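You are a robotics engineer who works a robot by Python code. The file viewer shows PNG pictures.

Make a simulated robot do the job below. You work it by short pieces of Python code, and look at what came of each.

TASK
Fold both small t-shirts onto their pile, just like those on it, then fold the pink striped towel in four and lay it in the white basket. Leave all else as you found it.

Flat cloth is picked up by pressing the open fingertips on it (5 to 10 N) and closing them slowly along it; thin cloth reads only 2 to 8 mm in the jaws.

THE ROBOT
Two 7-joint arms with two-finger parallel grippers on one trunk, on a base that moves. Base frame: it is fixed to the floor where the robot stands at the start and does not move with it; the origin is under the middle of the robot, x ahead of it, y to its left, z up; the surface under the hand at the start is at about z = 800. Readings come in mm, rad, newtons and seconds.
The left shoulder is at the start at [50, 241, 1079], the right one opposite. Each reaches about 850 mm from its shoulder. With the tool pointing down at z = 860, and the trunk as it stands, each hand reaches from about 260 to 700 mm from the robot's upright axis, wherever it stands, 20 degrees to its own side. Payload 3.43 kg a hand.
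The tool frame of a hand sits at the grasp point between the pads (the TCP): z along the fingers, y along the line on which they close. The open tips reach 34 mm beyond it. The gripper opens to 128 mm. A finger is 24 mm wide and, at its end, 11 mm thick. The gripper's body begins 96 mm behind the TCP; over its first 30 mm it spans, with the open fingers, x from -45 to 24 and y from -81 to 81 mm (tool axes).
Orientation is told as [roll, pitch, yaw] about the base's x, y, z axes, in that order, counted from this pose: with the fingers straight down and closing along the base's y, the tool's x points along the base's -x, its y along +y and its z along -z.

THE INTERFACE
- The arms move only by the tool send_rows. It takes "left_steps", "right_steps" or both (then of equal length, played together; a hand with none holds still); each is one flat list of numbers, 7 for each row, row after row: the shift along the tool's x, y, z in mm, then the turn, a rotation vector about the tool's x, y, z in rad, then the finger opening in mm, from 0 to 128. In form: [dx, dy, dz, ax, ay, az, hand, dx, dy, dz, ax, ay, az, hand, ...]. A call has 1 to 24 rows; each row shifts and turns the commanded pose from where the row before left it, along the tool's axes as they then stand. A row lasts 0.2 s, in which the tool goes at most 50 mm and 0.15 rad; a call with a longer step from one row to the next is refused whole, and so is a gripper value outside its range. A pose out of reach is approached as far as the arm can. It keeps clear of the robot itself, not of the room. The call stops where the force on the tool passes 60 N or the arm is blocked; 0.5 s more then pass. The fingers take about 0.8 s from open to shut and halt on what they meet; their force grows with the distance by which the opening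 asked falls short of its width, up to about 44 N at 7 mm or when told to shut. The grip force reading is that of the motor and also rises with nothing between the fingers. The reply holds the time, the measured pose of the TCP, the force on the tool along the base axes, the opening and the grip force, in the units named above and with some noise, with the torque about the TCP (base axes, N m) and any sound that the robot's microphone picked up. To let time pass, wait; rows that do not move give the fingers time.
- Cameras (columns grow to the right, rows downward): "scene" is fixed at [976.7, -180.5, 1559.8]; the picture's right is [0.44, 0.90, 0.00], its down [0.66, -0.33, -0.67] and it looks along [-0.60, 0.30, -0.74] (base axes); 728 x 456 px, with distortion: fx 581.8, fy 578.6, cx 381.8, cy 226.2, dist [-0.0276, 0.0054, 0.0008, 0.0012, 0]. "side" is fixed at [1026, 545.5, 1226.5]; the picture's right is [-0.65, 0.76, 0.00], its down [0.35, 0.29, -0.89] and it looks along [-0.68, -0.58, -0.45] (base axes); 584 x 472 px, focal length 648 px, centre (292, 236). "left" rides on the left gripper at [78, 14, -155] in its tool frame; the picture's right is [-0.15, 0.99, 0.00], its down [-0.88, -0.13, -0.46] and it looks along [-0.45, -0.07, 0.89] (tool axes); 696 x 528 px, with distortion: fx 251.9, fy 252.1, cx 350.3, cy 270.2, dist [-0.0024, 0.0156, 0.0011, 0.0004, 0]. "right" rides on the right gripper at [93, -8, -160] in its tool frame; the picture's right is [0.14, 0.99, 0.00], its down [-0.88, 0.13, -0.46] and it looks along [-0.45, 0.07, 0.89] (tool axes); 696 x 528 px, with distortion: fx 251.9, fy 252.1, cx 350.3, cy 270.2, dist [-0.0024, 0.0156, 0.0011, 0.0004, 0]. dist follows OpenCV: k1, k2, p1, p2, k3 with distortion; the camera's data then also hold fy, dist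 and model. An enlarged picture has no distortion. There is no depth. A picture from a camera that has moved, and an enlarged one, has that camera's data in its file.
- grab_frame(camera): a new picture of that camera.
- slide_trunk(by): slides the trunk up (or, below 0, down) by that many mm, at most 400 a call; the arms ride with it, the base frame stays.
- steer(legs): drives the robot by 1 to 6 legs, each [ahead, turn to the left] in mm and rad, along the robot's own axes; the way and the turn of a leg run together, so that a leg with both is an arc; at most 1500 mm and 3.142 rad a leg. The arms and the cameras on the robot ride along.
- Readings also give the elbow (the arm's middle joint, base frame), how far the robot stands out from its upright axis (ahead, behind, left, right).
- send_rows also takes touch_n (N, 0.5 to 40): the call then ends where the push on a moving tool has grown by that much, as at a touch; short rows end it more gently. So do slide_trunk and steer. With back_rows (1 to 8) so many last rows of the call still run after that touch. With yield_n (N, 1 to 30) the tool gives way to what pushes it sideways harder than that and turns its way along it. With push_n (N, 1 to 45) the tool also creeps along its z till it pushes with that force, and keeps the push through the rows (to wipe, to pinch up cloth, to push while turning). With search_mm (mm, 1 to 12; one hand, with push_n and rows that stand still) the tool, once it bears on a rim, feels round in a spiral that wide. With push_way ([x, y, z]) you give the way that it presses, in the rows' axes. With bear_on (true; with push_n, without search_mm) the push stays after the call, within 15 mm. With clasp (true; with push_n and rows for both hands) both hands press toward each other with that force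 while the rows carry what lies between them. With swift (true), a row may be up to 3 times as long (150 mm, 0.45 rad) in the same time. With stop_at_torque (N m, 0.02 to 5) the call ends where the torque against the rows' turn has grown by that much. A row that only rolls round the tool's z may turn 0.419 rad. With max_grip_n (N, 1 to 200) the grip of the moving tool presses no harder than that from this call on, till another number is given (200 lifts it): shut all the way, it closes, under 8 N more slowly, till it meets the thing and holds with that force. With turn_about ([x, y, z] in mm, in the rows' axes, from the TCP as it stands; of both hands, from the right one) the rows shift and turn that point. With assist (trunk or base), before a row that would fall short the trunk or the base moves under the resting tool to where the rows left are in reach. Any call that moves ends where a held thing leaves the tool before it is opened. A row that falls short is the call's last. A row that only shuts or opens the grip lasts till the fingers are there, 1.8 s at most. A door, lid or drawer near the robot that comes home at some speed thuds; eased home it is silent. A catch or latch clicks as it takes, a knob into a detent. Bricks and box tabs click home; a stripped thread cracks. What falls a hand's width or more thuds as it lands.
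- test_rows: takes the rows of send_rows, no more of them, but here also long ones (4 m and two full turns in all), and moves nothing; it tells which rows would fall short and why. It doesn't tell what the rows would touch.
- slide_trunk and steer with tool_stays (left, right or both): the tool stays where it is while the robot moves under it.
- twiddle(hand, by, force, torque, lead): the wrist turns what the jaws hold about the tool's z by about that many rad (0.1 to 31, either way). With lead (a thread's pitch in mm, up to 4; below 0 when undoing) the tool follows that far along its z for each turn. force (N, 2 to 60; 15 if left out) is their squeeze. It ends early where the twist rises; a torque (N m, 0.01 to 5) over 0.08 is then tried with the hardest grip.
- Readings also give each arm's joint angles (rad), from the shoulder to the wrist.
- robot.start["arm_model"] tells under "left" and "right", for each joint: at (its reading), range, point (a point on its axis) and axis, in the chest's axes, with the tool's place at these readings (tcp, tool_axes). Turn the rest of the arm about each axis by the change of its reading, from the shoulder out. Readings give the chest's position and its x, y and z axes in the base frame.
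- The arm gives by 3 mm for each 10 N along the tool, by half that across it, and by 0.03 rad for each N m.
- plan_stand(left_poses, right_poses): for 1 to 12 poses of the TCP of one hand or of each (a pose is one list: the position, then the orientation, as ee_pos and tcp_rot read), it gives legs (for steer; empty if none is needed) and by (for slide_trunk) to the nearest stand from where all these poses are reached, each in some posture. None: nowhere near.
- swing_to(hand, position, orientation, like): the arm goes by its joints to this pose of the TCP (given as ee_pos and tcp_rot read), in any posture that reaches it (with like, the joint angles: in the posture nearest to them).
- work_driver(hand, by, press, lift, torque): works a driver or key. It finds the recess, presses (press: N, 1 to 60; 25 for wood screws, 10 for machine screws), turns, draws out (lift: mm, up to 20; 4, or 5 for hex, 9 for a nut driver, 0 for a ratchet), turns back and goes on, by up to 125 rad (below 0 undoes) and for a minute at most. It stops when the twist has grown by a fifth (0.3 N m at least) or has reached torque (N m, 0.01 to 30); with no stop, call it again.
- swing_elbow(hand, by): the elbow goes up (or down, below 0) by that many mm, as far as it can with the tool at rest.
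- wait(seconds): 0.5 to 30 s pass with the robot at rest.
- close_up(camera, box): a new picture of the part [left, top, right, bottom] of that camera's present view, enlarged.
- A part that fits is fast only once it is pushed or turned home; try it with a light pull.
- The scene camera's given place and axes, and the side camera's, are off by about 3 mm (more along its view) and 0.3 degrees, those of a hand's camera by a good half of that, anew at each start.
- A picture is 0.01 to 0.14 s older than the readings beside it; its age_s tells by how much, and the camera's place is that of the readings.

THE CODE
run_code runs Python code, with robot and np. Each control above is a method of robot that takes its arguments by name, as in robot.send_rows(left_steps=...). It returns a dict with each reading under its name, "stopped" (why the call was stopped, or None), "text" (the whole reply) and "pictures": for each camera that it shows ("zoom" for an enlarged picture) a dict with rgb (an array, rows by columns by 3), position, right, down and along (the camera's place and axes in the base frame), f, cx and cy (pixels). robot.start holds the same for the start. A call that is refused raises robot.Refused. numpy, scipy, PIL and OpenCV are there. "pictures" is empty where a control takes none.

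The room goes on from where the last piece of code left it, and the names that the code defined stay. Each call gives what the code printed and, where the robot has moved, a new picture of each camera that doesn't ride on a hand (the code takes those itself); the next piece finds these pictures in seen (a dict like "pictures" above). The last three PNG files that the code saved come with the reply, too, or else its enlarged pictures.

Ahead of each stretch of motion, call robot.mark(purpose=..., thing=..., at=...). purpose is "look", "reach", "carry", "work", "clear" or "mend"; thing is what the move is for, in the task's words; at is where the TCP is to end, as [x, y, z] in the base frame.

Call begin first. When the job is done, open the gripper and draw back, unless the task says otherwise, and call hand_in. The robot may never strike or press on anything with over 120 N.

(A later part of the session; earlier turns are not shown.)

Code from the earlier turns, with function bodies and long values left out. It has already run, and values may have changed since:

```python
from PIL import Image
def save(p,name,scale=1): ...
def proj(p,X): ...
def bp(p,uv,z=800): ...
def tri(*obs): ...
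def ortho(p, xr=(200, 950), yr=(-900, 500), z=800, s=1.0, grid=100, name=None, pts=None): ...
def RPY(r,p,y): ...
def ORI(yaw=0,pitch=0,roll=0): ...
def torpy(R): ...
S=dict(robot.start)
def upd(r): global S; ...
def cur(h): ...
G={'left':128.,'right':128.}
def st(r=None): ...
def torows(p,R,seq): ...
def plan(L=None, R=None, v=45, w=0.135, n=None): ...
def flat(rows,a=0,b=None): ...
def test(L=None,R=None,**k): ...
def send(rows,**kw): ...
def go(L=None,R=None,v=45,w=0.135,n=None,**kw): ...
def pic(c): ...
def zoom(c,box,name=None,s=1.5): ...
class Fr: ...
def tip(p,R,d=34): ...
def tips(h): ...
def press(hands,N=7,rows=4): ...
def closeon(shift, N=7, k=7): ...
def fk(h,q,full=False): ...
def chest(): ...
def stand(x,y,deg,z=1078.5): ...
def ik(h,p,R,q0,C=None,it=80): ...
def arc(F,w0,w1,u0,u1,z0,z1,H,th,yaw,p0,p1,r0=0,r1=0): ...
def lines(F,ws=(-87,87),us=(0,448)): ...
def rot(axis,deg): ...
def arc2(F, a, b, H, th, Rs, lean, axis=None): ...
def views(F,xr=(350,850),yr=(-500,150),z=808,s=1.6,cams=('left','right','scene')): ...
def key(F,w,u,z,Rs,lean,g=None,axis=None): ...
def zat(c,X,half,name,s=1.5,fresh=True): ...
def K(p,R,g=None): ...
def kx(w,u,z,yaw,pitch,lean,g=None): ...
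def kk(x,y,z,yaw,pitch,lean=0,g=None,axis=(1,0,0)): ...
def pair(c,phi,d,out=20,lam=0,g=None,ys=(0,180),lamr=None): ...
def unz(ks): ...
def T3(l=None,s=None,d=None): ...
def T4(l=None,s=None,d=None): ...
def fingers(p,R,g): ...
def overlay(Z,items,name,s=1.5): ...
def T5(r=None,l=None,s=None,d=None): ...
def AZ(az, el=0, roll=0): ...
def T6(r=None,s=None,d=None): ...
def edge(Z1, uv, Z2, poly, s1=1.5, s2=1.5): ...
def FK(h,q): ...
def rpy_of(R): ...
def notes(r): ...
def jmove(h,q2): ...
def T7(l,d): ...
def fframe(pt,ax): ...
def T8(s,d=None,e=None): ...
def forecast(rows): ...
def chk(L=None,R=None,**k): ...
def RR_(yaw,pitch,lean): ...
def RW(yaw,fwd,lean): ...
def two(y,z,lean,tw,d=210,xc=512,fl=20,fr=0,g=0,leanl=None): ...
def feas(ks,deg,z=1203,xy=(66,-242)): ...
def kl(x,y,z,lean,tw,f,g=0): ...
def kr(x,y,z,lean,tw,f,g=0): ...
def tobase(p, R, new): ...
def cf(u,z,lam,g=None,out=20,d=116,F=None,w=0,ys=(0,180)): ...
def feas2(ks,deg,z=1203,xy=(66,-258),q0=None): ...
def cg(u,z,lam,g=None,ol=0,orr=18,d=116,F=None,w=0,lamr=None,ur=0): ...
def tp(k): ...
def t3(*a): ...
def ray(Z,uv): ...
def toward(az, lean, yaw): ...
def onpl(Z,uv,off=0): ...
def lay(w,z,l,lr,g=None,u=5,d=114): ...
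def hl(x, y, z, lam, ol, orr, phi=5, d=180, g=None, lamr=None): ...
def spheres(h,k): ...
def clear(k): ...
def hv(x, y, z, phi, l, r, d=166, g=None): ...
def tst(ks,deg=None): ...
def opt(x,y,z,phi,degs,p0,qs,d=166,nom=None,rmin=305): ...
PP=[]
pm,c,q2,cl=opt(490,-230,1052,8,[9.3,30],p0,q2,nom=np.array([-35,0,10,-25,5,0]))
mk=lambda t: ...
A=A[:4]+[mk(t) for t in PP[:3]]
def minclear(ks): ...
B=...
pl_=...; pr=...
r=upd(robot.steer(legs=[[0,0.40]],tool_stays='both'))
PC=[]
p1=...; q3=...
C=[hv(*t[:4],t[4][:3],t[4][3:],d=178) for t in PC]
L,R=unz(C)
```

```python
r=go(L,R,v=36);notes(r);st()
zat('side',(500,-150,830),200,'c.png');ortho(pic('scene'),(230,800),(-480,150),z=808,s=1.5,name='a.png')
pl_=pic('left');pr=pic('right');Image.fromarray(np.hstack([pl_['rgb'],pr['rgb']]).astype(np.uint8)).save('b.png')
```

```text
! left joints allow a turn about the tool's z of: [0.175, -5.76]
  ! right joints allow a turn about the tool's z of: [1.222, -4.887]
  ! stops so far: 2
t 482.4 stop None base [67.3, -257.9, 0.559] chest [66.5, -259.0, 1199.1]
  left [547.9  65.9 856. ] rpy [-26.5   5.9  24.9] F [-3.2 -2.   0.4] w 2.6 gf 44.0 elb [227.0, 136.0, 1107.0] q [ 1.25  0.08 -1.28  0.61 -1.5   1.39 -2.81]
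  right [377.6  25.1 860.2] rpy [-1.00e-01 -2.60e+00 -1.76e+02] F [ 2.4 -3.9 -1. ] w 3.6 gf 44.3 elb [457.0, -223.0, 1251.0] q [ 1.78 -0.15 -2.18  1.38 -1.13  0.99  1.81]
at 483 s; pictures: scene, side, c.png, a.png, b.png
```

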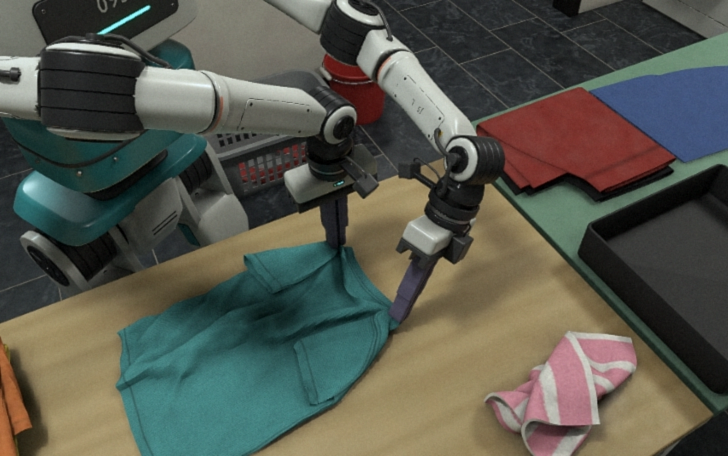

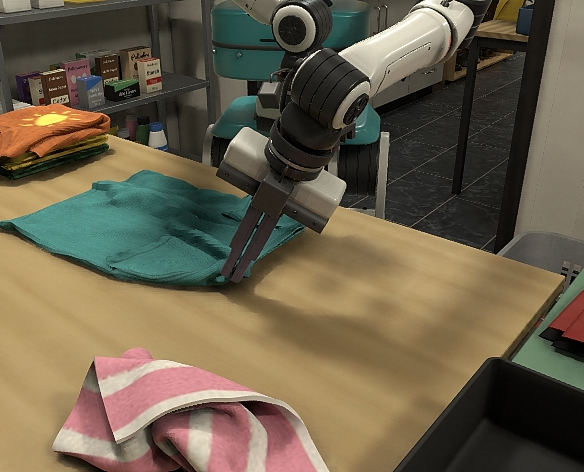

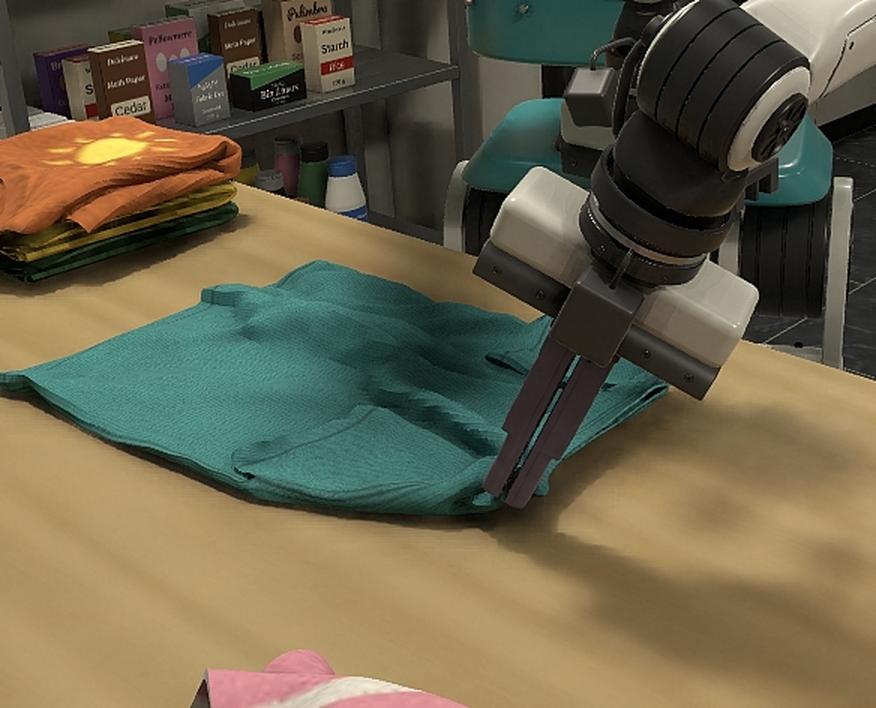

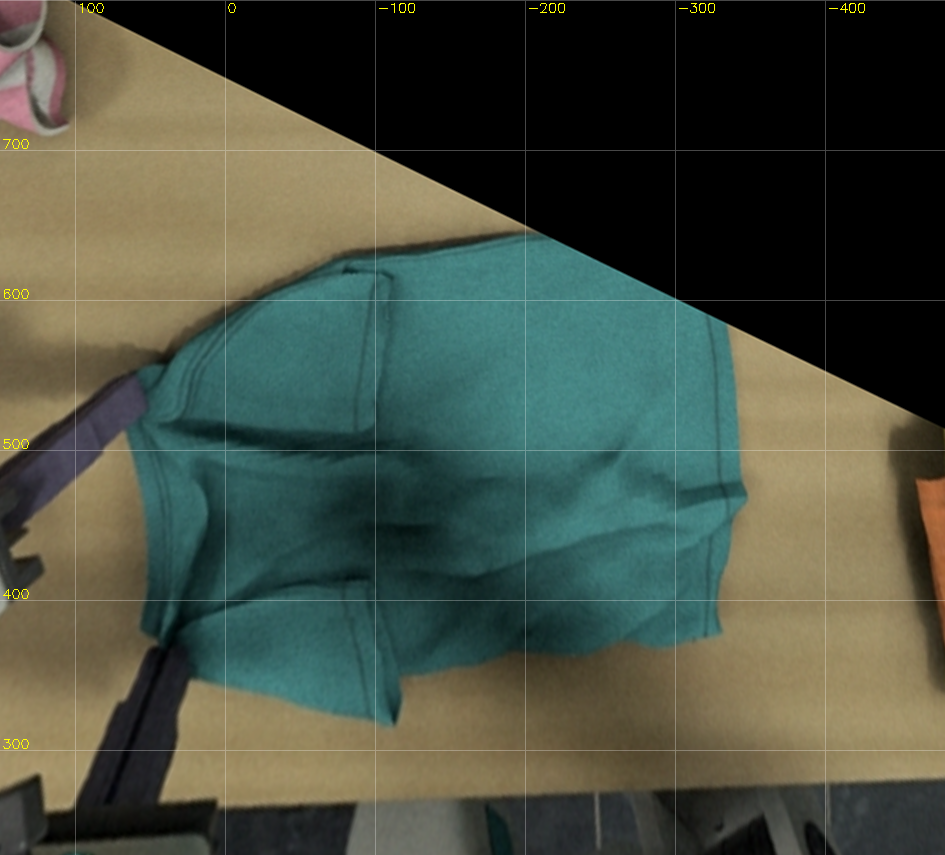

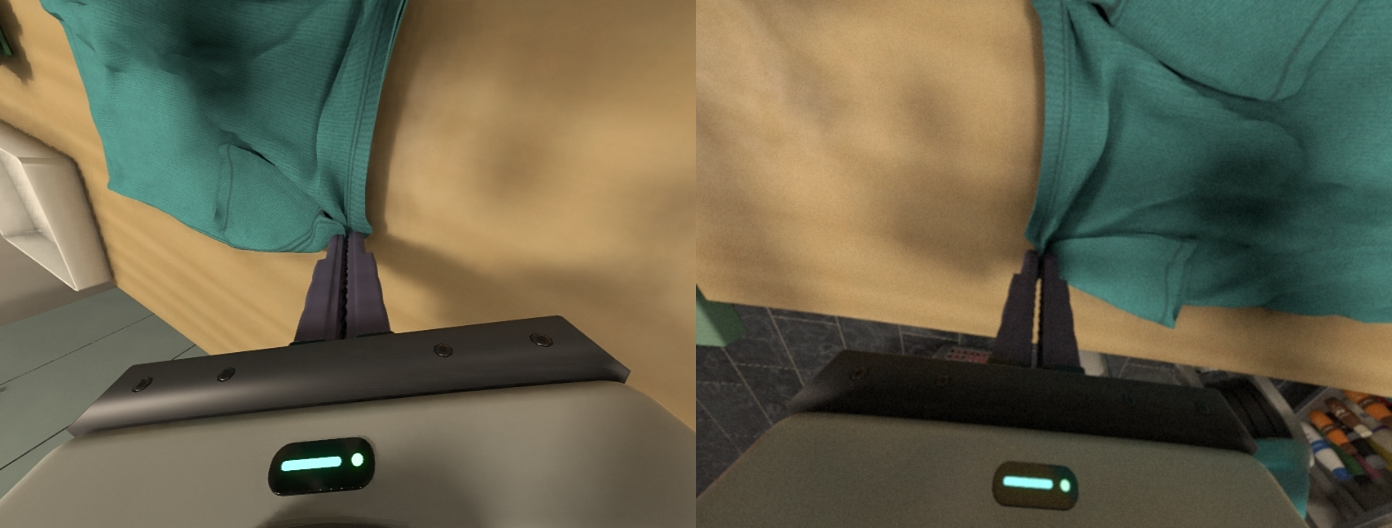

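```python
pe=PC[-1][4]
ks=[hv(463,38,814,8,pe[:3]+[3,-4,0],pe[3:]+[0,4,0],d=160),hv(462,48,814,8,pe[:3]+[3,-4,0],pe[3:]+[2,4,0],d=160,g=26),hv(462,52,860,8,pe[:3]+[6,-6,0],pe[3:]+[2,4,0],d=168,g=26),hv(480,-60,930,8,(-15,-4,45),(0,4,30),d=280,g=10)]
print(minclear(ks));L,R=unz(ks)
if chk(L,R,n=[3,3,2,0]):
    r=go(L[:1],R[:1],n=[3])
    robot.mark(purpose='clear',thing='teal t-shirt',at=[float(v) for v in L[-1][0]])
    r=go(L[1:],R[1:],n=[3,2,0]);notes(r);st()
    zat('side',(500,-150,830),200,'c.png');ortho(pic('scene'),(230,800),(-480,150),z=808,s=1.5,name='a.png')
    pl_=pic('left');pr=pic('right');Image.fromarray(np.hstack([pl_['rgb'],pr['rgb']]).astype(np.uint8)).save('b.png')
```

```text
[13.0, 9.0, -8.0]
13 rows; left hand would fall short: row 10, 11, 12, 13 (row 10: the arm is stretched; short by 17.0 mm and 0.052 rad; no clear posture reaches the last pose from here; it does with the base 100.0 mm ahead and 0.0 to the left; it does with the tool turned by [-0.314, -0.401, 0.122] rad about the base axes; with assist the robot looks for a place from which the rows are in reach)
   left lowest elbow (0, array([ 231.,  131., 1108.])) limit margin (np.float64(0.02), 'j4', 10) q end [ 1.55 -0.38 -1.35  0.05 -1.54  1.58 -2.28]
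   right lowest elbow (5, array([ 450., -216., 1251.])) limit margin (np.float64(0.22), 'j2', 5) q end [ 2.13  0.06 -2.05  2.   -1.23  1.02  1.6 ]
at 483 s; pictures: scene, side
```

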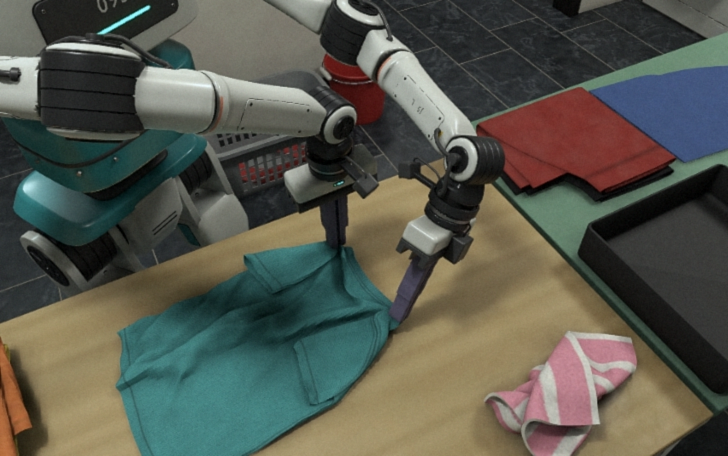

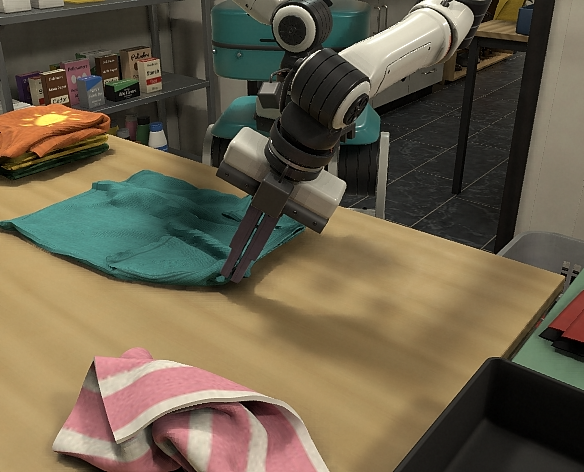

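```python
ks=[hv(463,38,814,8,(-26,-5,18),(0,4,-4),d=160),hv(462,48,814,8,(-26,-5,18),(2,4,-4),d=160,g=26),hv(462,52,860,8,(-24,-6,20),(2,5,-4),d=170,g=26),hv(470,40,905,8,(-22,4,28),(2,4,-4),d=250,g=10)]
print(minclear(ks));L,R=unz(ks)
if chk(L,R,n=[3,3,2,0]) and min(minclear(ks))>15:
    r=go(L[:1],R[:1],n=[3])
    robot.mark(purpose='clear',thing='teal t-shirt',at=[float(v) for v in L[-1][0]])
    r=go(L[1:],R[1:],n=[3,2,0]);notes(r);st()
    zat('side',(500,-150,830),200,'c.png');ortho(pic('scene'),(230,800),(-480,150),z=808,s=1.5,name='a.png')
    pl_=pic('left');pr=pic('right');Image.fromarray(np.hstack([pl_['rgb'],pr['rgb']]).astype(np.uint8)).save('b.png')
```

```text
[18.0, 20.0, 20.0]
10 rows; left hand would fall short: row 3 (row 3: joint 7 at its end (1 is at the shoulder); short by 4.0 mm and 0.035 rad; another posture of the arm reaches the last pose; with assist the robot looks for a place from which the rows are in reach)
   left lowest elbow (0, array([ 239.,  119., 1112.])) limit margin (np.float64(0.02), 'j4', 2) q end [ 1.49 -0.23 -1.27  0.05 -1.5   1.5  -2.81]
   right lowest elbow (0, array([ 452., -218., 1254.])) limit margin (np.float64(0.18), 'j2', 5) q end [ 2.03 -0.18 -2.1   1.58 -1.14  1.01  2.03]
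at 483 s; pictures: scene, side
```

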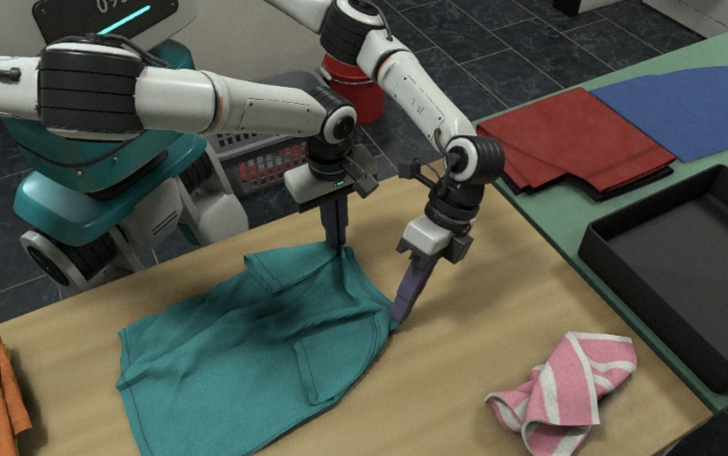

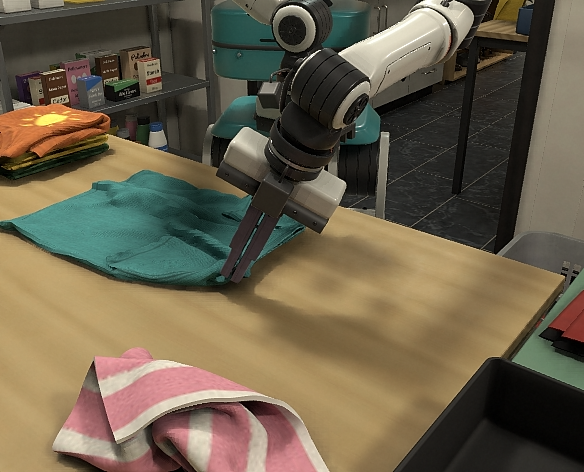

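```python
ks=[hv(456,37,815,8,(-27,-1,20),(1,7,-4),d=160),hv(455,46,815,8,(-27,-1,20),(3,7,-4),d=160,g=26),hv(453,50,860,8,(-25,-1,22),(3,7,-4),d=170,g=26),hv(450,36,905,8,(-22,6,28),(3,4,-4),d=240,g=10)]
print(minclear(ks));L,R=unz(ks)
if chk(L,R,n=[3,3,2,0]) and min(minclear(ks))>12:
    r=go(L[:1],R[:1],n=[3])
    robot.mark(purpose='clear',thing='teal t-shirt',at=[float(v) for v in L[-1][0]])
    r=go(L[1:],R[1:],n=[3,2,0]);notes(r);st()
    zat('side',(500,-150,830),200,'c.png');ortho(pic('scene'),(230,800),(-480,150),z=808,s=1.5,name='a.png')
    pl_=pic('left');pr=pic('right');Image.fromarray(np.hstack([pl_['rgb'],pr['rgb']]).astype(np.uint8)).save('b.png')
```

```text
[22.0, 21.0, 18.0]
10 rows; every row is in reach
   left lowest elbow (2, array([ 228.,  132., 1104.])) limit margin (np.float64(0.19), 'j7', 5) q end [ 1.38  0.13 -1.29  0.81 -1.53  1.43 -2.43]
   right lowest elbow (0, array([ 449., -217., 1258.])) limit margin (np.float64(0.14), 'j2', 2) q end [ 2.05 -0.18 -2.09  1.63 -1.15  0.98  2.08]
  ! left joints allow a turn about the tool's z of: [0.524, -5.411]
  ! right joints allow a turn about the tool's z of: [0.873, -5.061]
  ! stops so far: 2
t 485.7 stop None base [67.3, -258.0, 0.559] chest [66.5, -259.0, 1199.8]
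  left [563.3  65.2 936.2] rpy [-22.1   5.2  36.5] F [-1.5 -1.1 -0.5] w 9.2 gf 0.0 elb [226.0, 154.0, 1146.0] q [ 1.38  0.14 -1.29  0.81 -1.54  1.43 -2.42]
  right [328.9  17.9 938.4] rpy [  -3.5    4.1 -176.6] F [ 0.8 -1.3 -1.1] w 9.2 gf 0.1 elb [458.0, -235.0, 1287.0] q [ 1.88 -0.11 -1.94  1.64 -1.36  1.15  2.17]
at 486 s; pictures: scene, side, c.png, a.png, b.png
```

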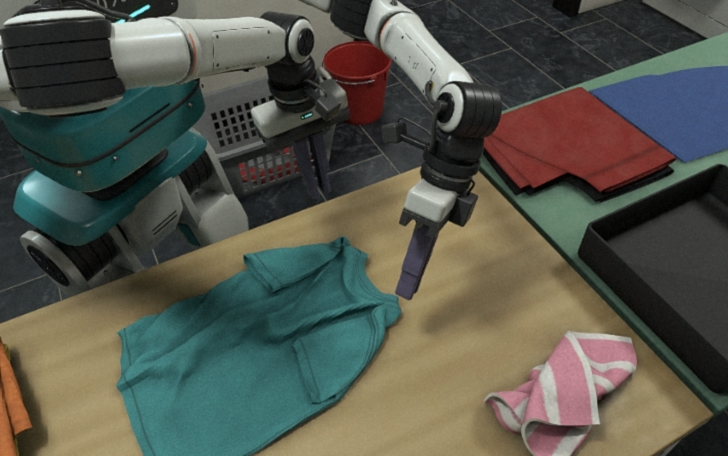

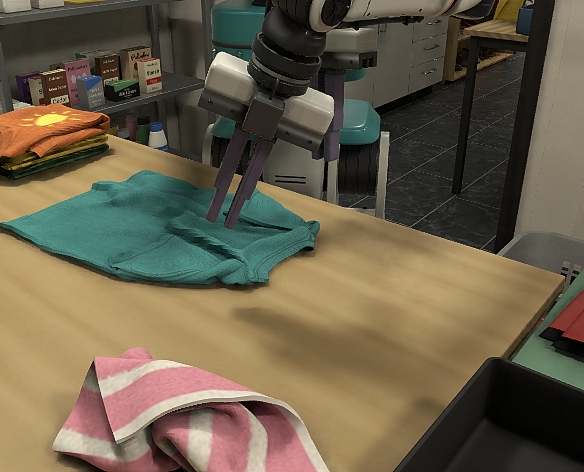

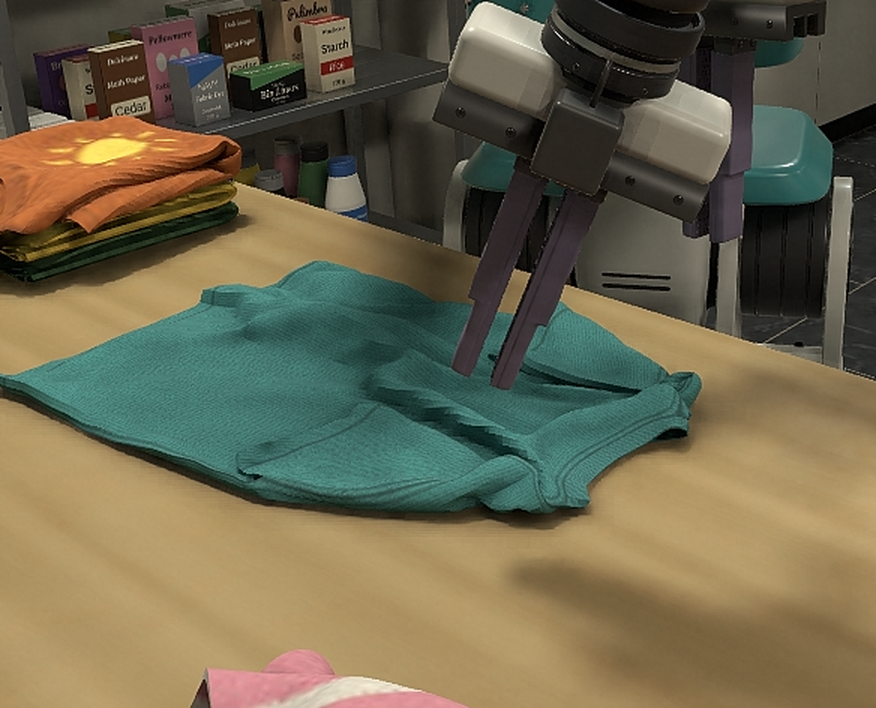

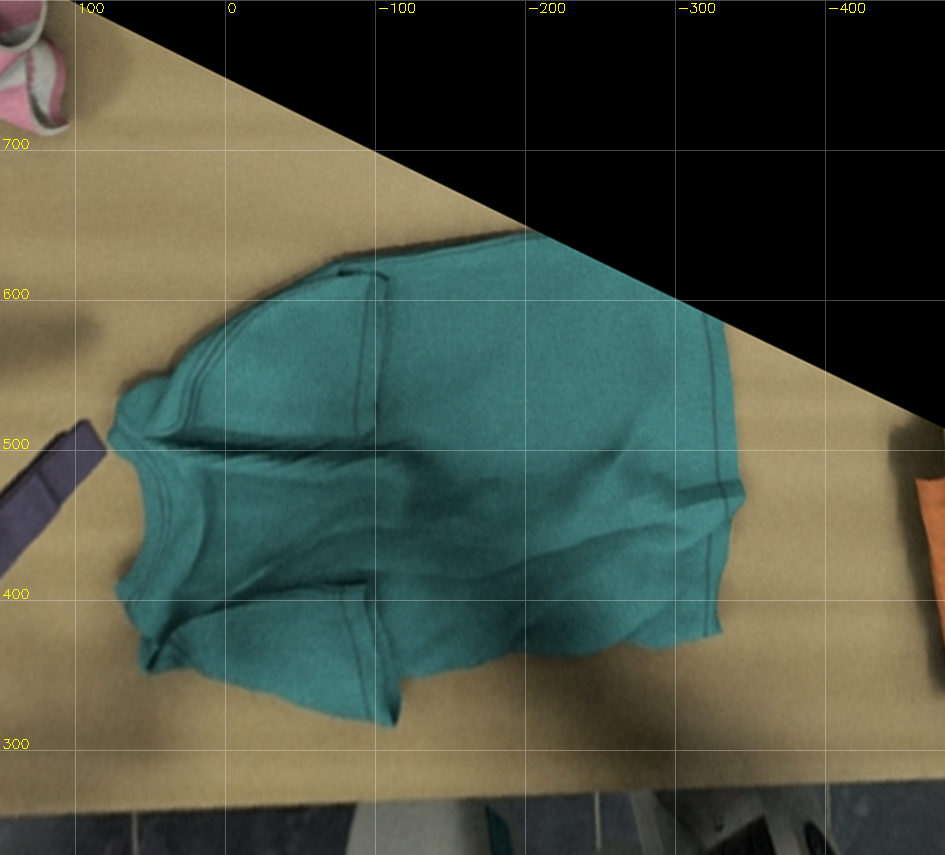

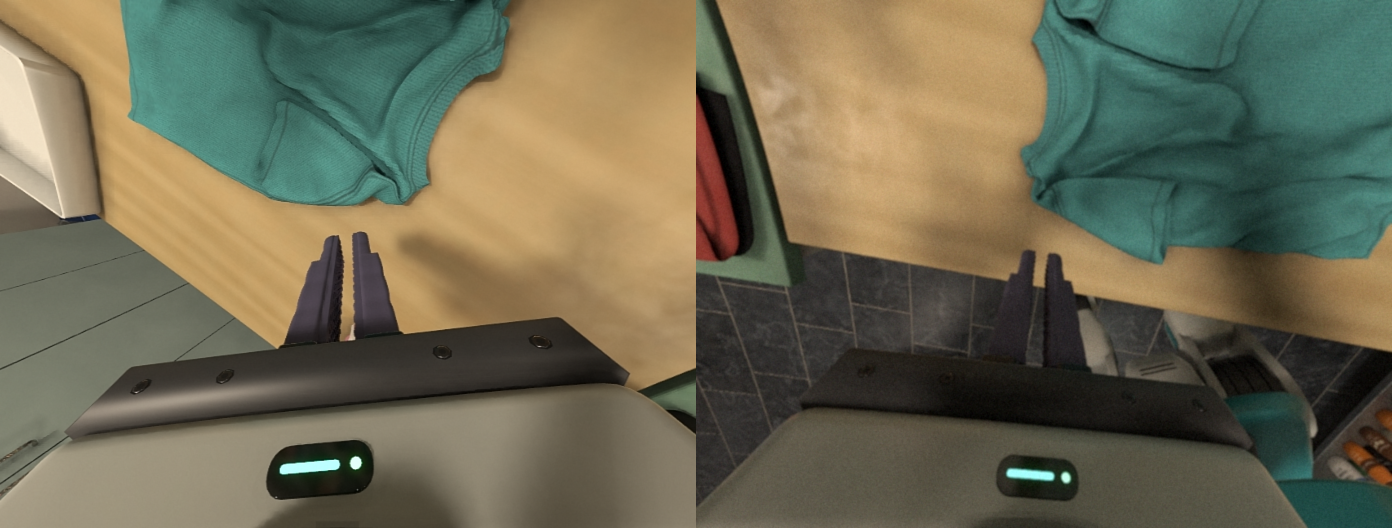

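```python
robot.mark(purpose='reach',thing='teal t-shirt',at=[610,-135,836])
r=upd(robot.steer(legs=[[0,-0.51]]));notes(r);st()
pl_=pic('left');pr=pic('right')
ortho(pl_,(280,760),(-460,120),z=806,s=1.6,grid=50,name='b.png');ortho(pr,(280,760),(-460,120),z=806,s=1.6,grid=50,name='c.png');ortho(pic('scene'),(280,760),(-460,120),z=806,s=1.6,grid=50,name='a.png')
```

```text
! stops so far: 2
t 487.6 stop None base [64.2, -258.0, 0.065] chest [66.6, -258.6, 1199.8]
  left [ 658.1 -211.3  935.9] rpy [-22.1   5.2   7.9] F [-1.5 -2.3  0.4] w 9.2 gf 0.1 elb [404.0, 27.0, 1146.0] q [ 1.38  0.13 -1.29  0.81 -1.54  1.43 -2.42]
  right [ 429.1 -141.   939. ] rpy [ -3.5   4.1 154.9] F [-0.9 -2.2 -1. ] w 9.2 gf 0.0 elb [422.0, -425.0, 1287.0] q [ 1.88 -0.11 -1.94  1.64 -1.36  1.15  2.17]
at 488 s; pictures: scene, side, b.png, c.png, a.png
```

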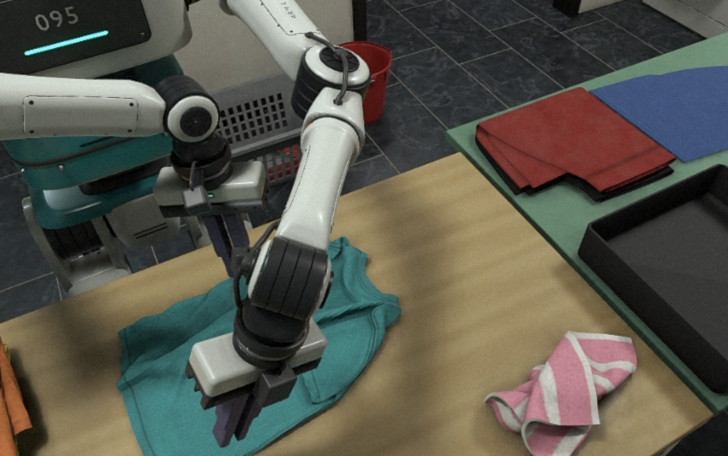

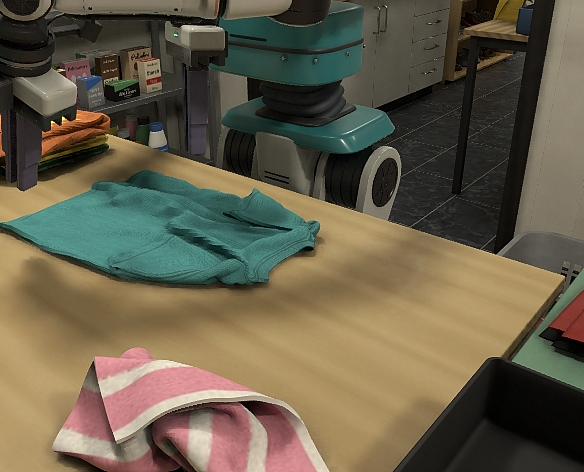

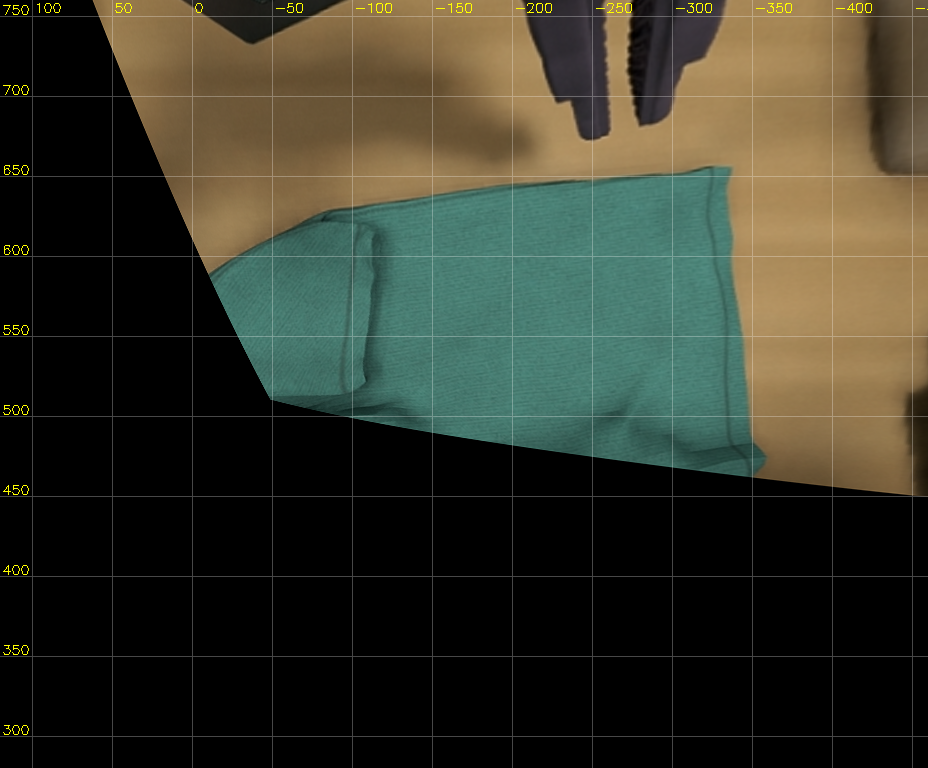

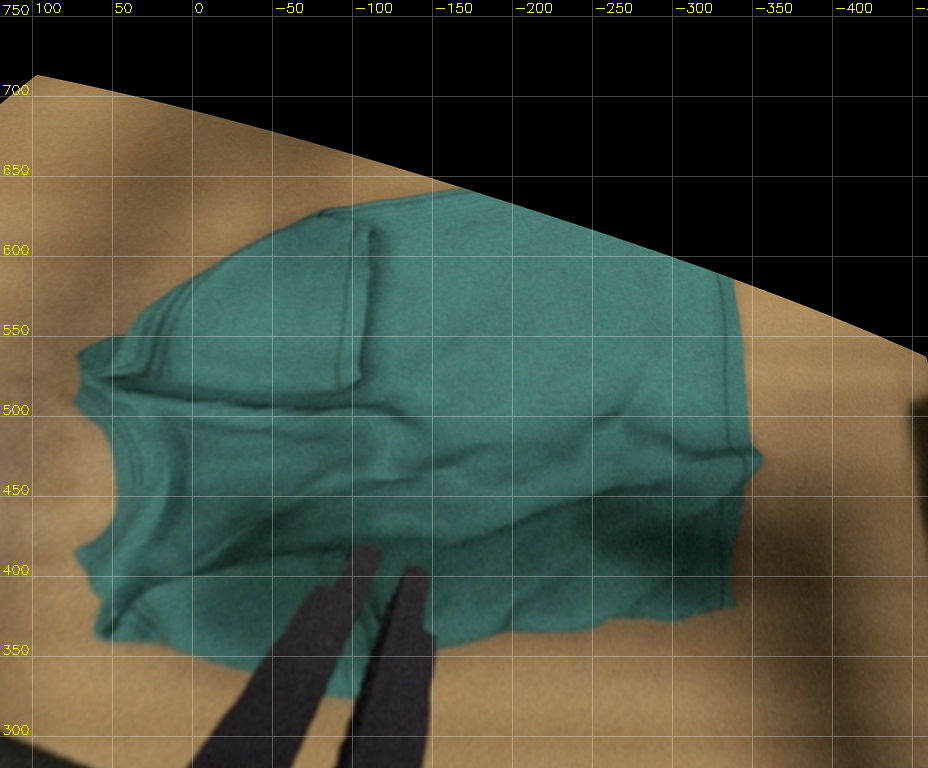

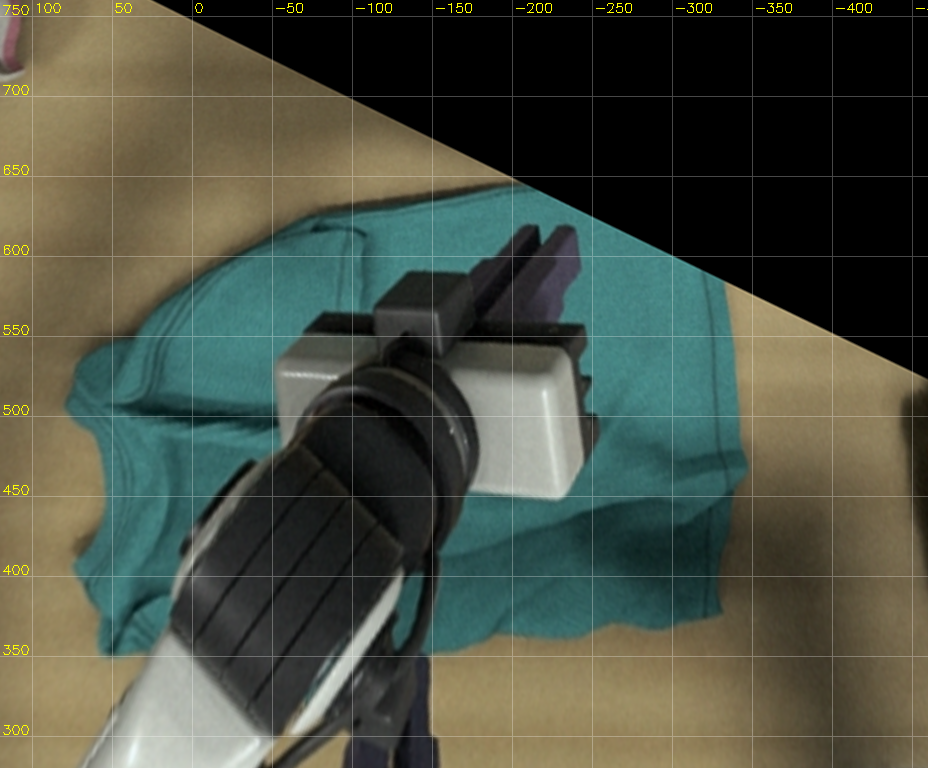

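```python
Rl=RW(45,10,-4);Rr=RW(-160,0,10)
L=[K((622,-150,845),Rl,0),K((618,-142,808),Rl,0)];R=[K((378,-142,850),Rr,0),K((372,-142,810),Rr,0)]
e=[K((624,-142,804),Rl,0)],[K((322,-148,805),Rr,0)]
if chk(L+e[0],R+e[1],n=[0,3,4]):
    r=go(L,R,n=[0,3]);r=press(['left','right'],6,3);st()
    robot.mark(purpose='work',thing='teal t-shirt',at=[322,-154,839])
    def drag(d,N=6,k=5):
        rows={h:[list(cur(h)[1].T@np.array([v[0],v[1],0.])/k)+[0,0,0,G[h]]]*k for h,v in d.items()}
        return send(rows,push_n=N)
    r=drag({'left':(6,0),'right':(-48,-5)});notes(r);st();print(tips('left'),tips('right'))
    pl_=pic('left');pr=pic('right')
    ortho(pr,(280,760),(-460,120),z=806,s=1.6,grid=50,name='b.png');ortho(pic('scene'),(260,760),(-460,120),z=806,s=1.6,grid=50,name='a.png');zat('side',(470,-150,830),170,'c.png')
```

```text
13 rows; every row is in reach
   left lowest elbow (12, array([ 377.,   97., 1112.])) limit margin (np.float64(0.61), 'j2', 0) q end [ 1.27  0.37 -1.52  1.33 -1.93  1.28 -1.43]
   right lowest elbow (8, array([ 437., -442., 1224.])) limit margin (np.float64(0.3), 'j2', 12) q end [ 1.68 -0.1  -2.09  1.94 -1.77  0.89  1.81]
t 490.9 stop None base [64.2, -258.1, 0.065] chest [66.4, -259.1, 1199.9]
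  left [ 612.6 -140.4  838.9] rpy [-9.9 -4.2 45.6] F [-3.3  0.3  1.5] w 0.0 gf 30.9 elb [376.0, 100.0, 1112.0] q [ 1.26  0.38 -1.52  1.36 -1.94  1.29 -1.42]
  right [ 372.1 -147.7  838. ] rpy [  -9.5    3.3 -160.3] F [-0.6 -3.3  1. ] w 0.0 gf 31.3 elb [438.0, -443.0, 1217.0] q [ 1.66 -0.05 -2.07  1.8  -1.67  0.9   1.59]
  ! left joints allow a turn about the tool's z of: [1.571, -4.887]
  ! right joints allow a turn about the tool's z of: [2.094, -4.712]
  ! stops so far: 2
t 492.4 stop None base [64.3, -258.1, 0.065] chest [66.3, -259.1, 1199.8]
  left [ 618.  -140.7  837.8] rpy [-9.9 -4.  45.6] F [-5.4  0.4  3.6] w 0.0 gf 30.4 elb [377.0, 96.0, 1112.0] q [ 1.26  0.37 -1.52  1.32 -1.93  1.28 -1.44]
  right [ 325.8 -150.6  837.6] rpy [  -9.5    3.7 -160.4] F [ 1.9 -1.6  6.8] w 0.0 gf 31.8 elb [435.0, -430.0, 1217.0] q [ 1.66 -0.09 -2.07  1.92 -1.78  0.91  1.79]
[ 623.8209138  -143.12047174  804.38954836] [ 325.9642162  -144.57668661  804.13818999]
at 492 s; pictures: scene, side, b.png, a.png, c.png
```

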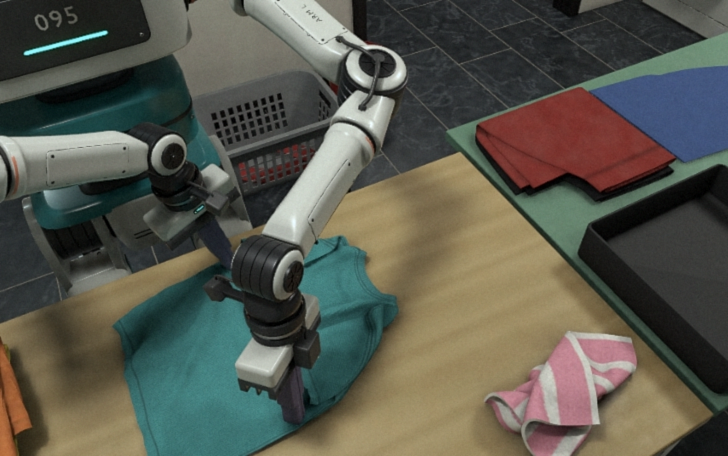

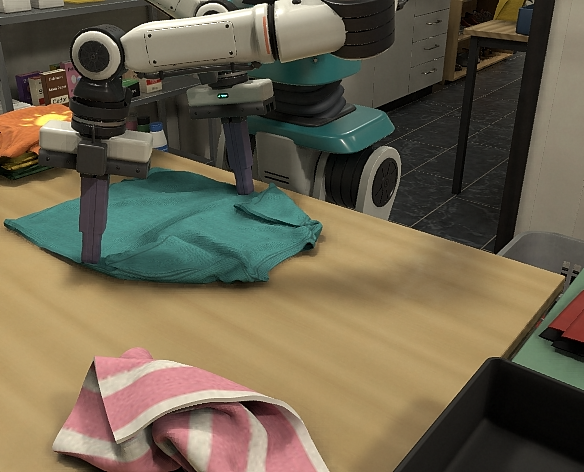

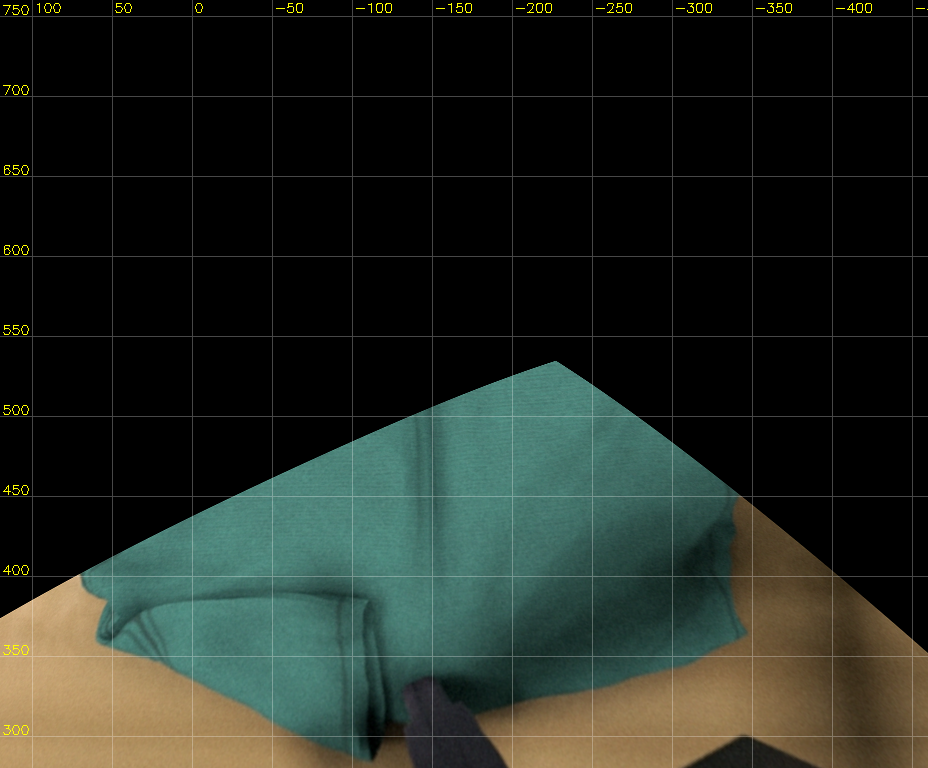

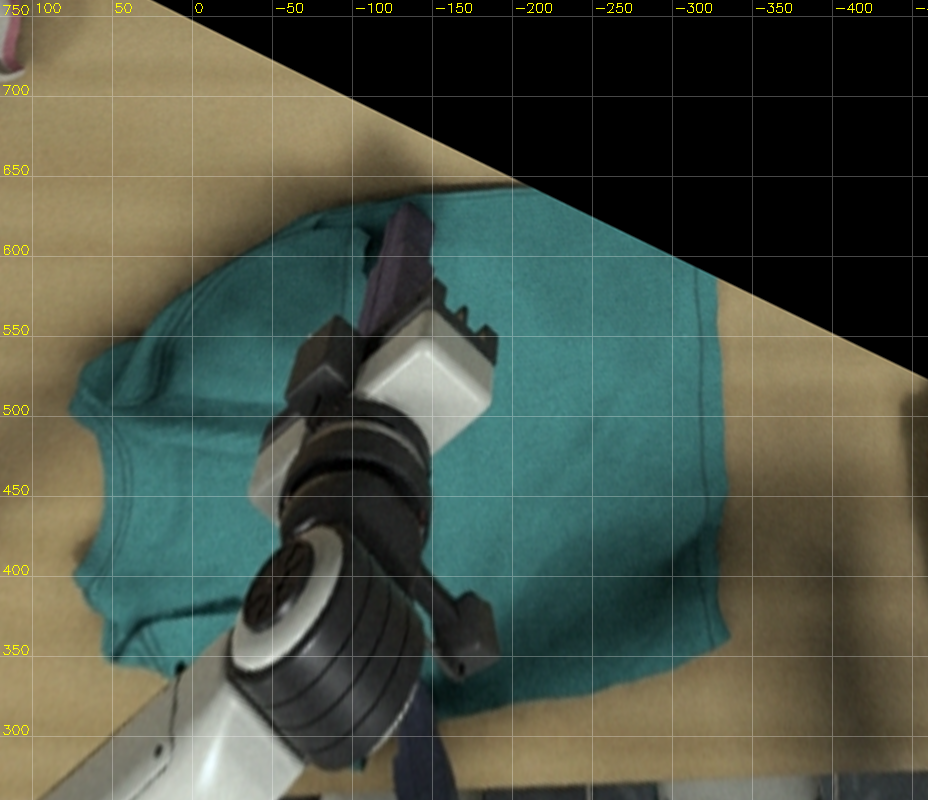

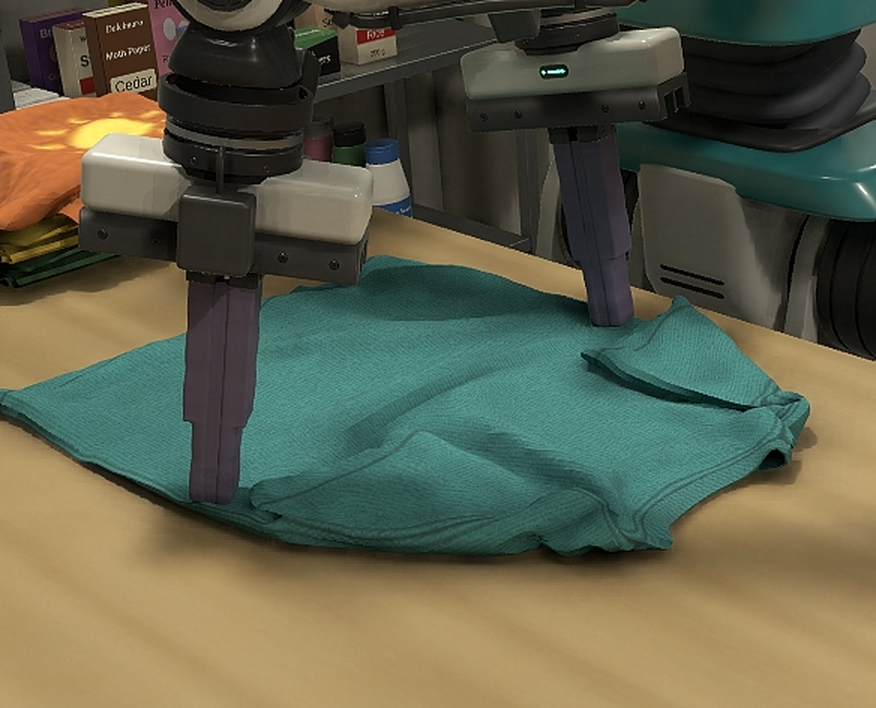

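```python
Rl=RW(70,16,-14);Rr=RW(-125,0,0)
L=[K((624,-150,835),RW(48,11,-5),0),K((638,-305,835),Rl,0),K((638,-313,808),Rl,0)];R=[K((330,-150,835),RW(-156,0,9),0),K((378,-315,838),Rr,0),K((378,-322,808),Rr,0)]
e=[K((648,-375,804),Rl,0)],[K((348,-385,805),Rr,0)]
if chk(L+e[0],R+e[1],n=[1,0,2,4]):
    robot.mark(purpose='reach',thing='teal t-shirt',at=[378,-322,840])
    r=go(L,R,n=[1,0,2]);r=press(['left','right'],6,3);st()
    robot.mark(purpose='work',thing='teal t-shirt',at=[350,-385,839])
    r=drag({'left':(10,-62),'right':(-26,-62)},k=6);notes(r);st();print(tips('left'),tips('right'))
    pl_=pic('left');pr=pic('right')
    ortho(pr,(280,760),(-460,120),z=806,s=1.6,grid=50,name='b.png');ortho(pic('scene'),(260,760),(-460,120),z=806,s=1.6,grid=50,name='a.png');zat('side',(470,-150,830),170,'c.png')
```

```text
12 rows; every row is in reach
   left lowest elbow (7, array([ 391.,   -6., 1089.])) limit margin (np.float64(0.19), 'j2', 11) q end [ 1.21 -0.21 -1.46  0.81 -2.06  1.11 -0.9 ]
   right lowest elbow (0, array([ 434., -438., 1241.])) limit margin (np.float64(0.17), 'j4', 11) q end [ 1.85  0.48 -2.39  2.35 -1.9   0.92  0.97]
t 495.2 stop None base [64.2, -258.1, 0.065] chest [65.9, -259.0, 1199.6]
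  left [ 629.8 -304.9  838.4] rpy [-19.9   7.7  70.8] F [-1.5  2.8  3. ] w 0.0 gf 31.0 elb [391.0, -7.0, 1090.0] q [ 1.2   0.03 -1.47  1.12 -2.07  1.14 -0.83]
  right [ 376.  -322.9  836.4] rpy [-1.00e-01 -3.00e-01 -1.25e+02] F [-1.5 -4.8 11.3] w 0.0 gf 32.2 elb [432.0, -556.0, 1254.0] q [ 1.79  0.3  -2.26  2.14 -1.73  0.93  0.92]
  ! left joints allow a turn about the tool's z of: [2.094, -3.142]
  ! right joints allow a turn about the tool's z of: [2.269, -4.014]
  ! stops so far: 2
t 496.8 stop None base [64.2, -258.1, 0.065] chest [66.3, -259.1, 1199.4]
  left [ 638.7 -366.6  841.2] rpy [-19.6   7.7  70.8] F [-1.1  2.3 -0.5] w 0.0 gf 30.8 elb [388.0, -79.0, 1099.0] q [ 1.22 -0.2  -1.46  0.82 -2.05  1.11 -0.89]
  right [ 351.3 -383.1  836.6] rpy [-2.000e-01  1.000e-01 -1.249e+02] F [-0.2  1.2  7.2] w 0.0 gf 31.4 elb [414.0, -613.0, 1257.0] q [ 1.83  0.49 -2.37  2.33 -1.9   0.92  0.95]
[ 648.06345762 -374.38835546  809.45622611] [ 351.25525991 -382.98586742  802.600221  ]
at 497 s; pictures: scene, side, b.png, a.png, c.png
```

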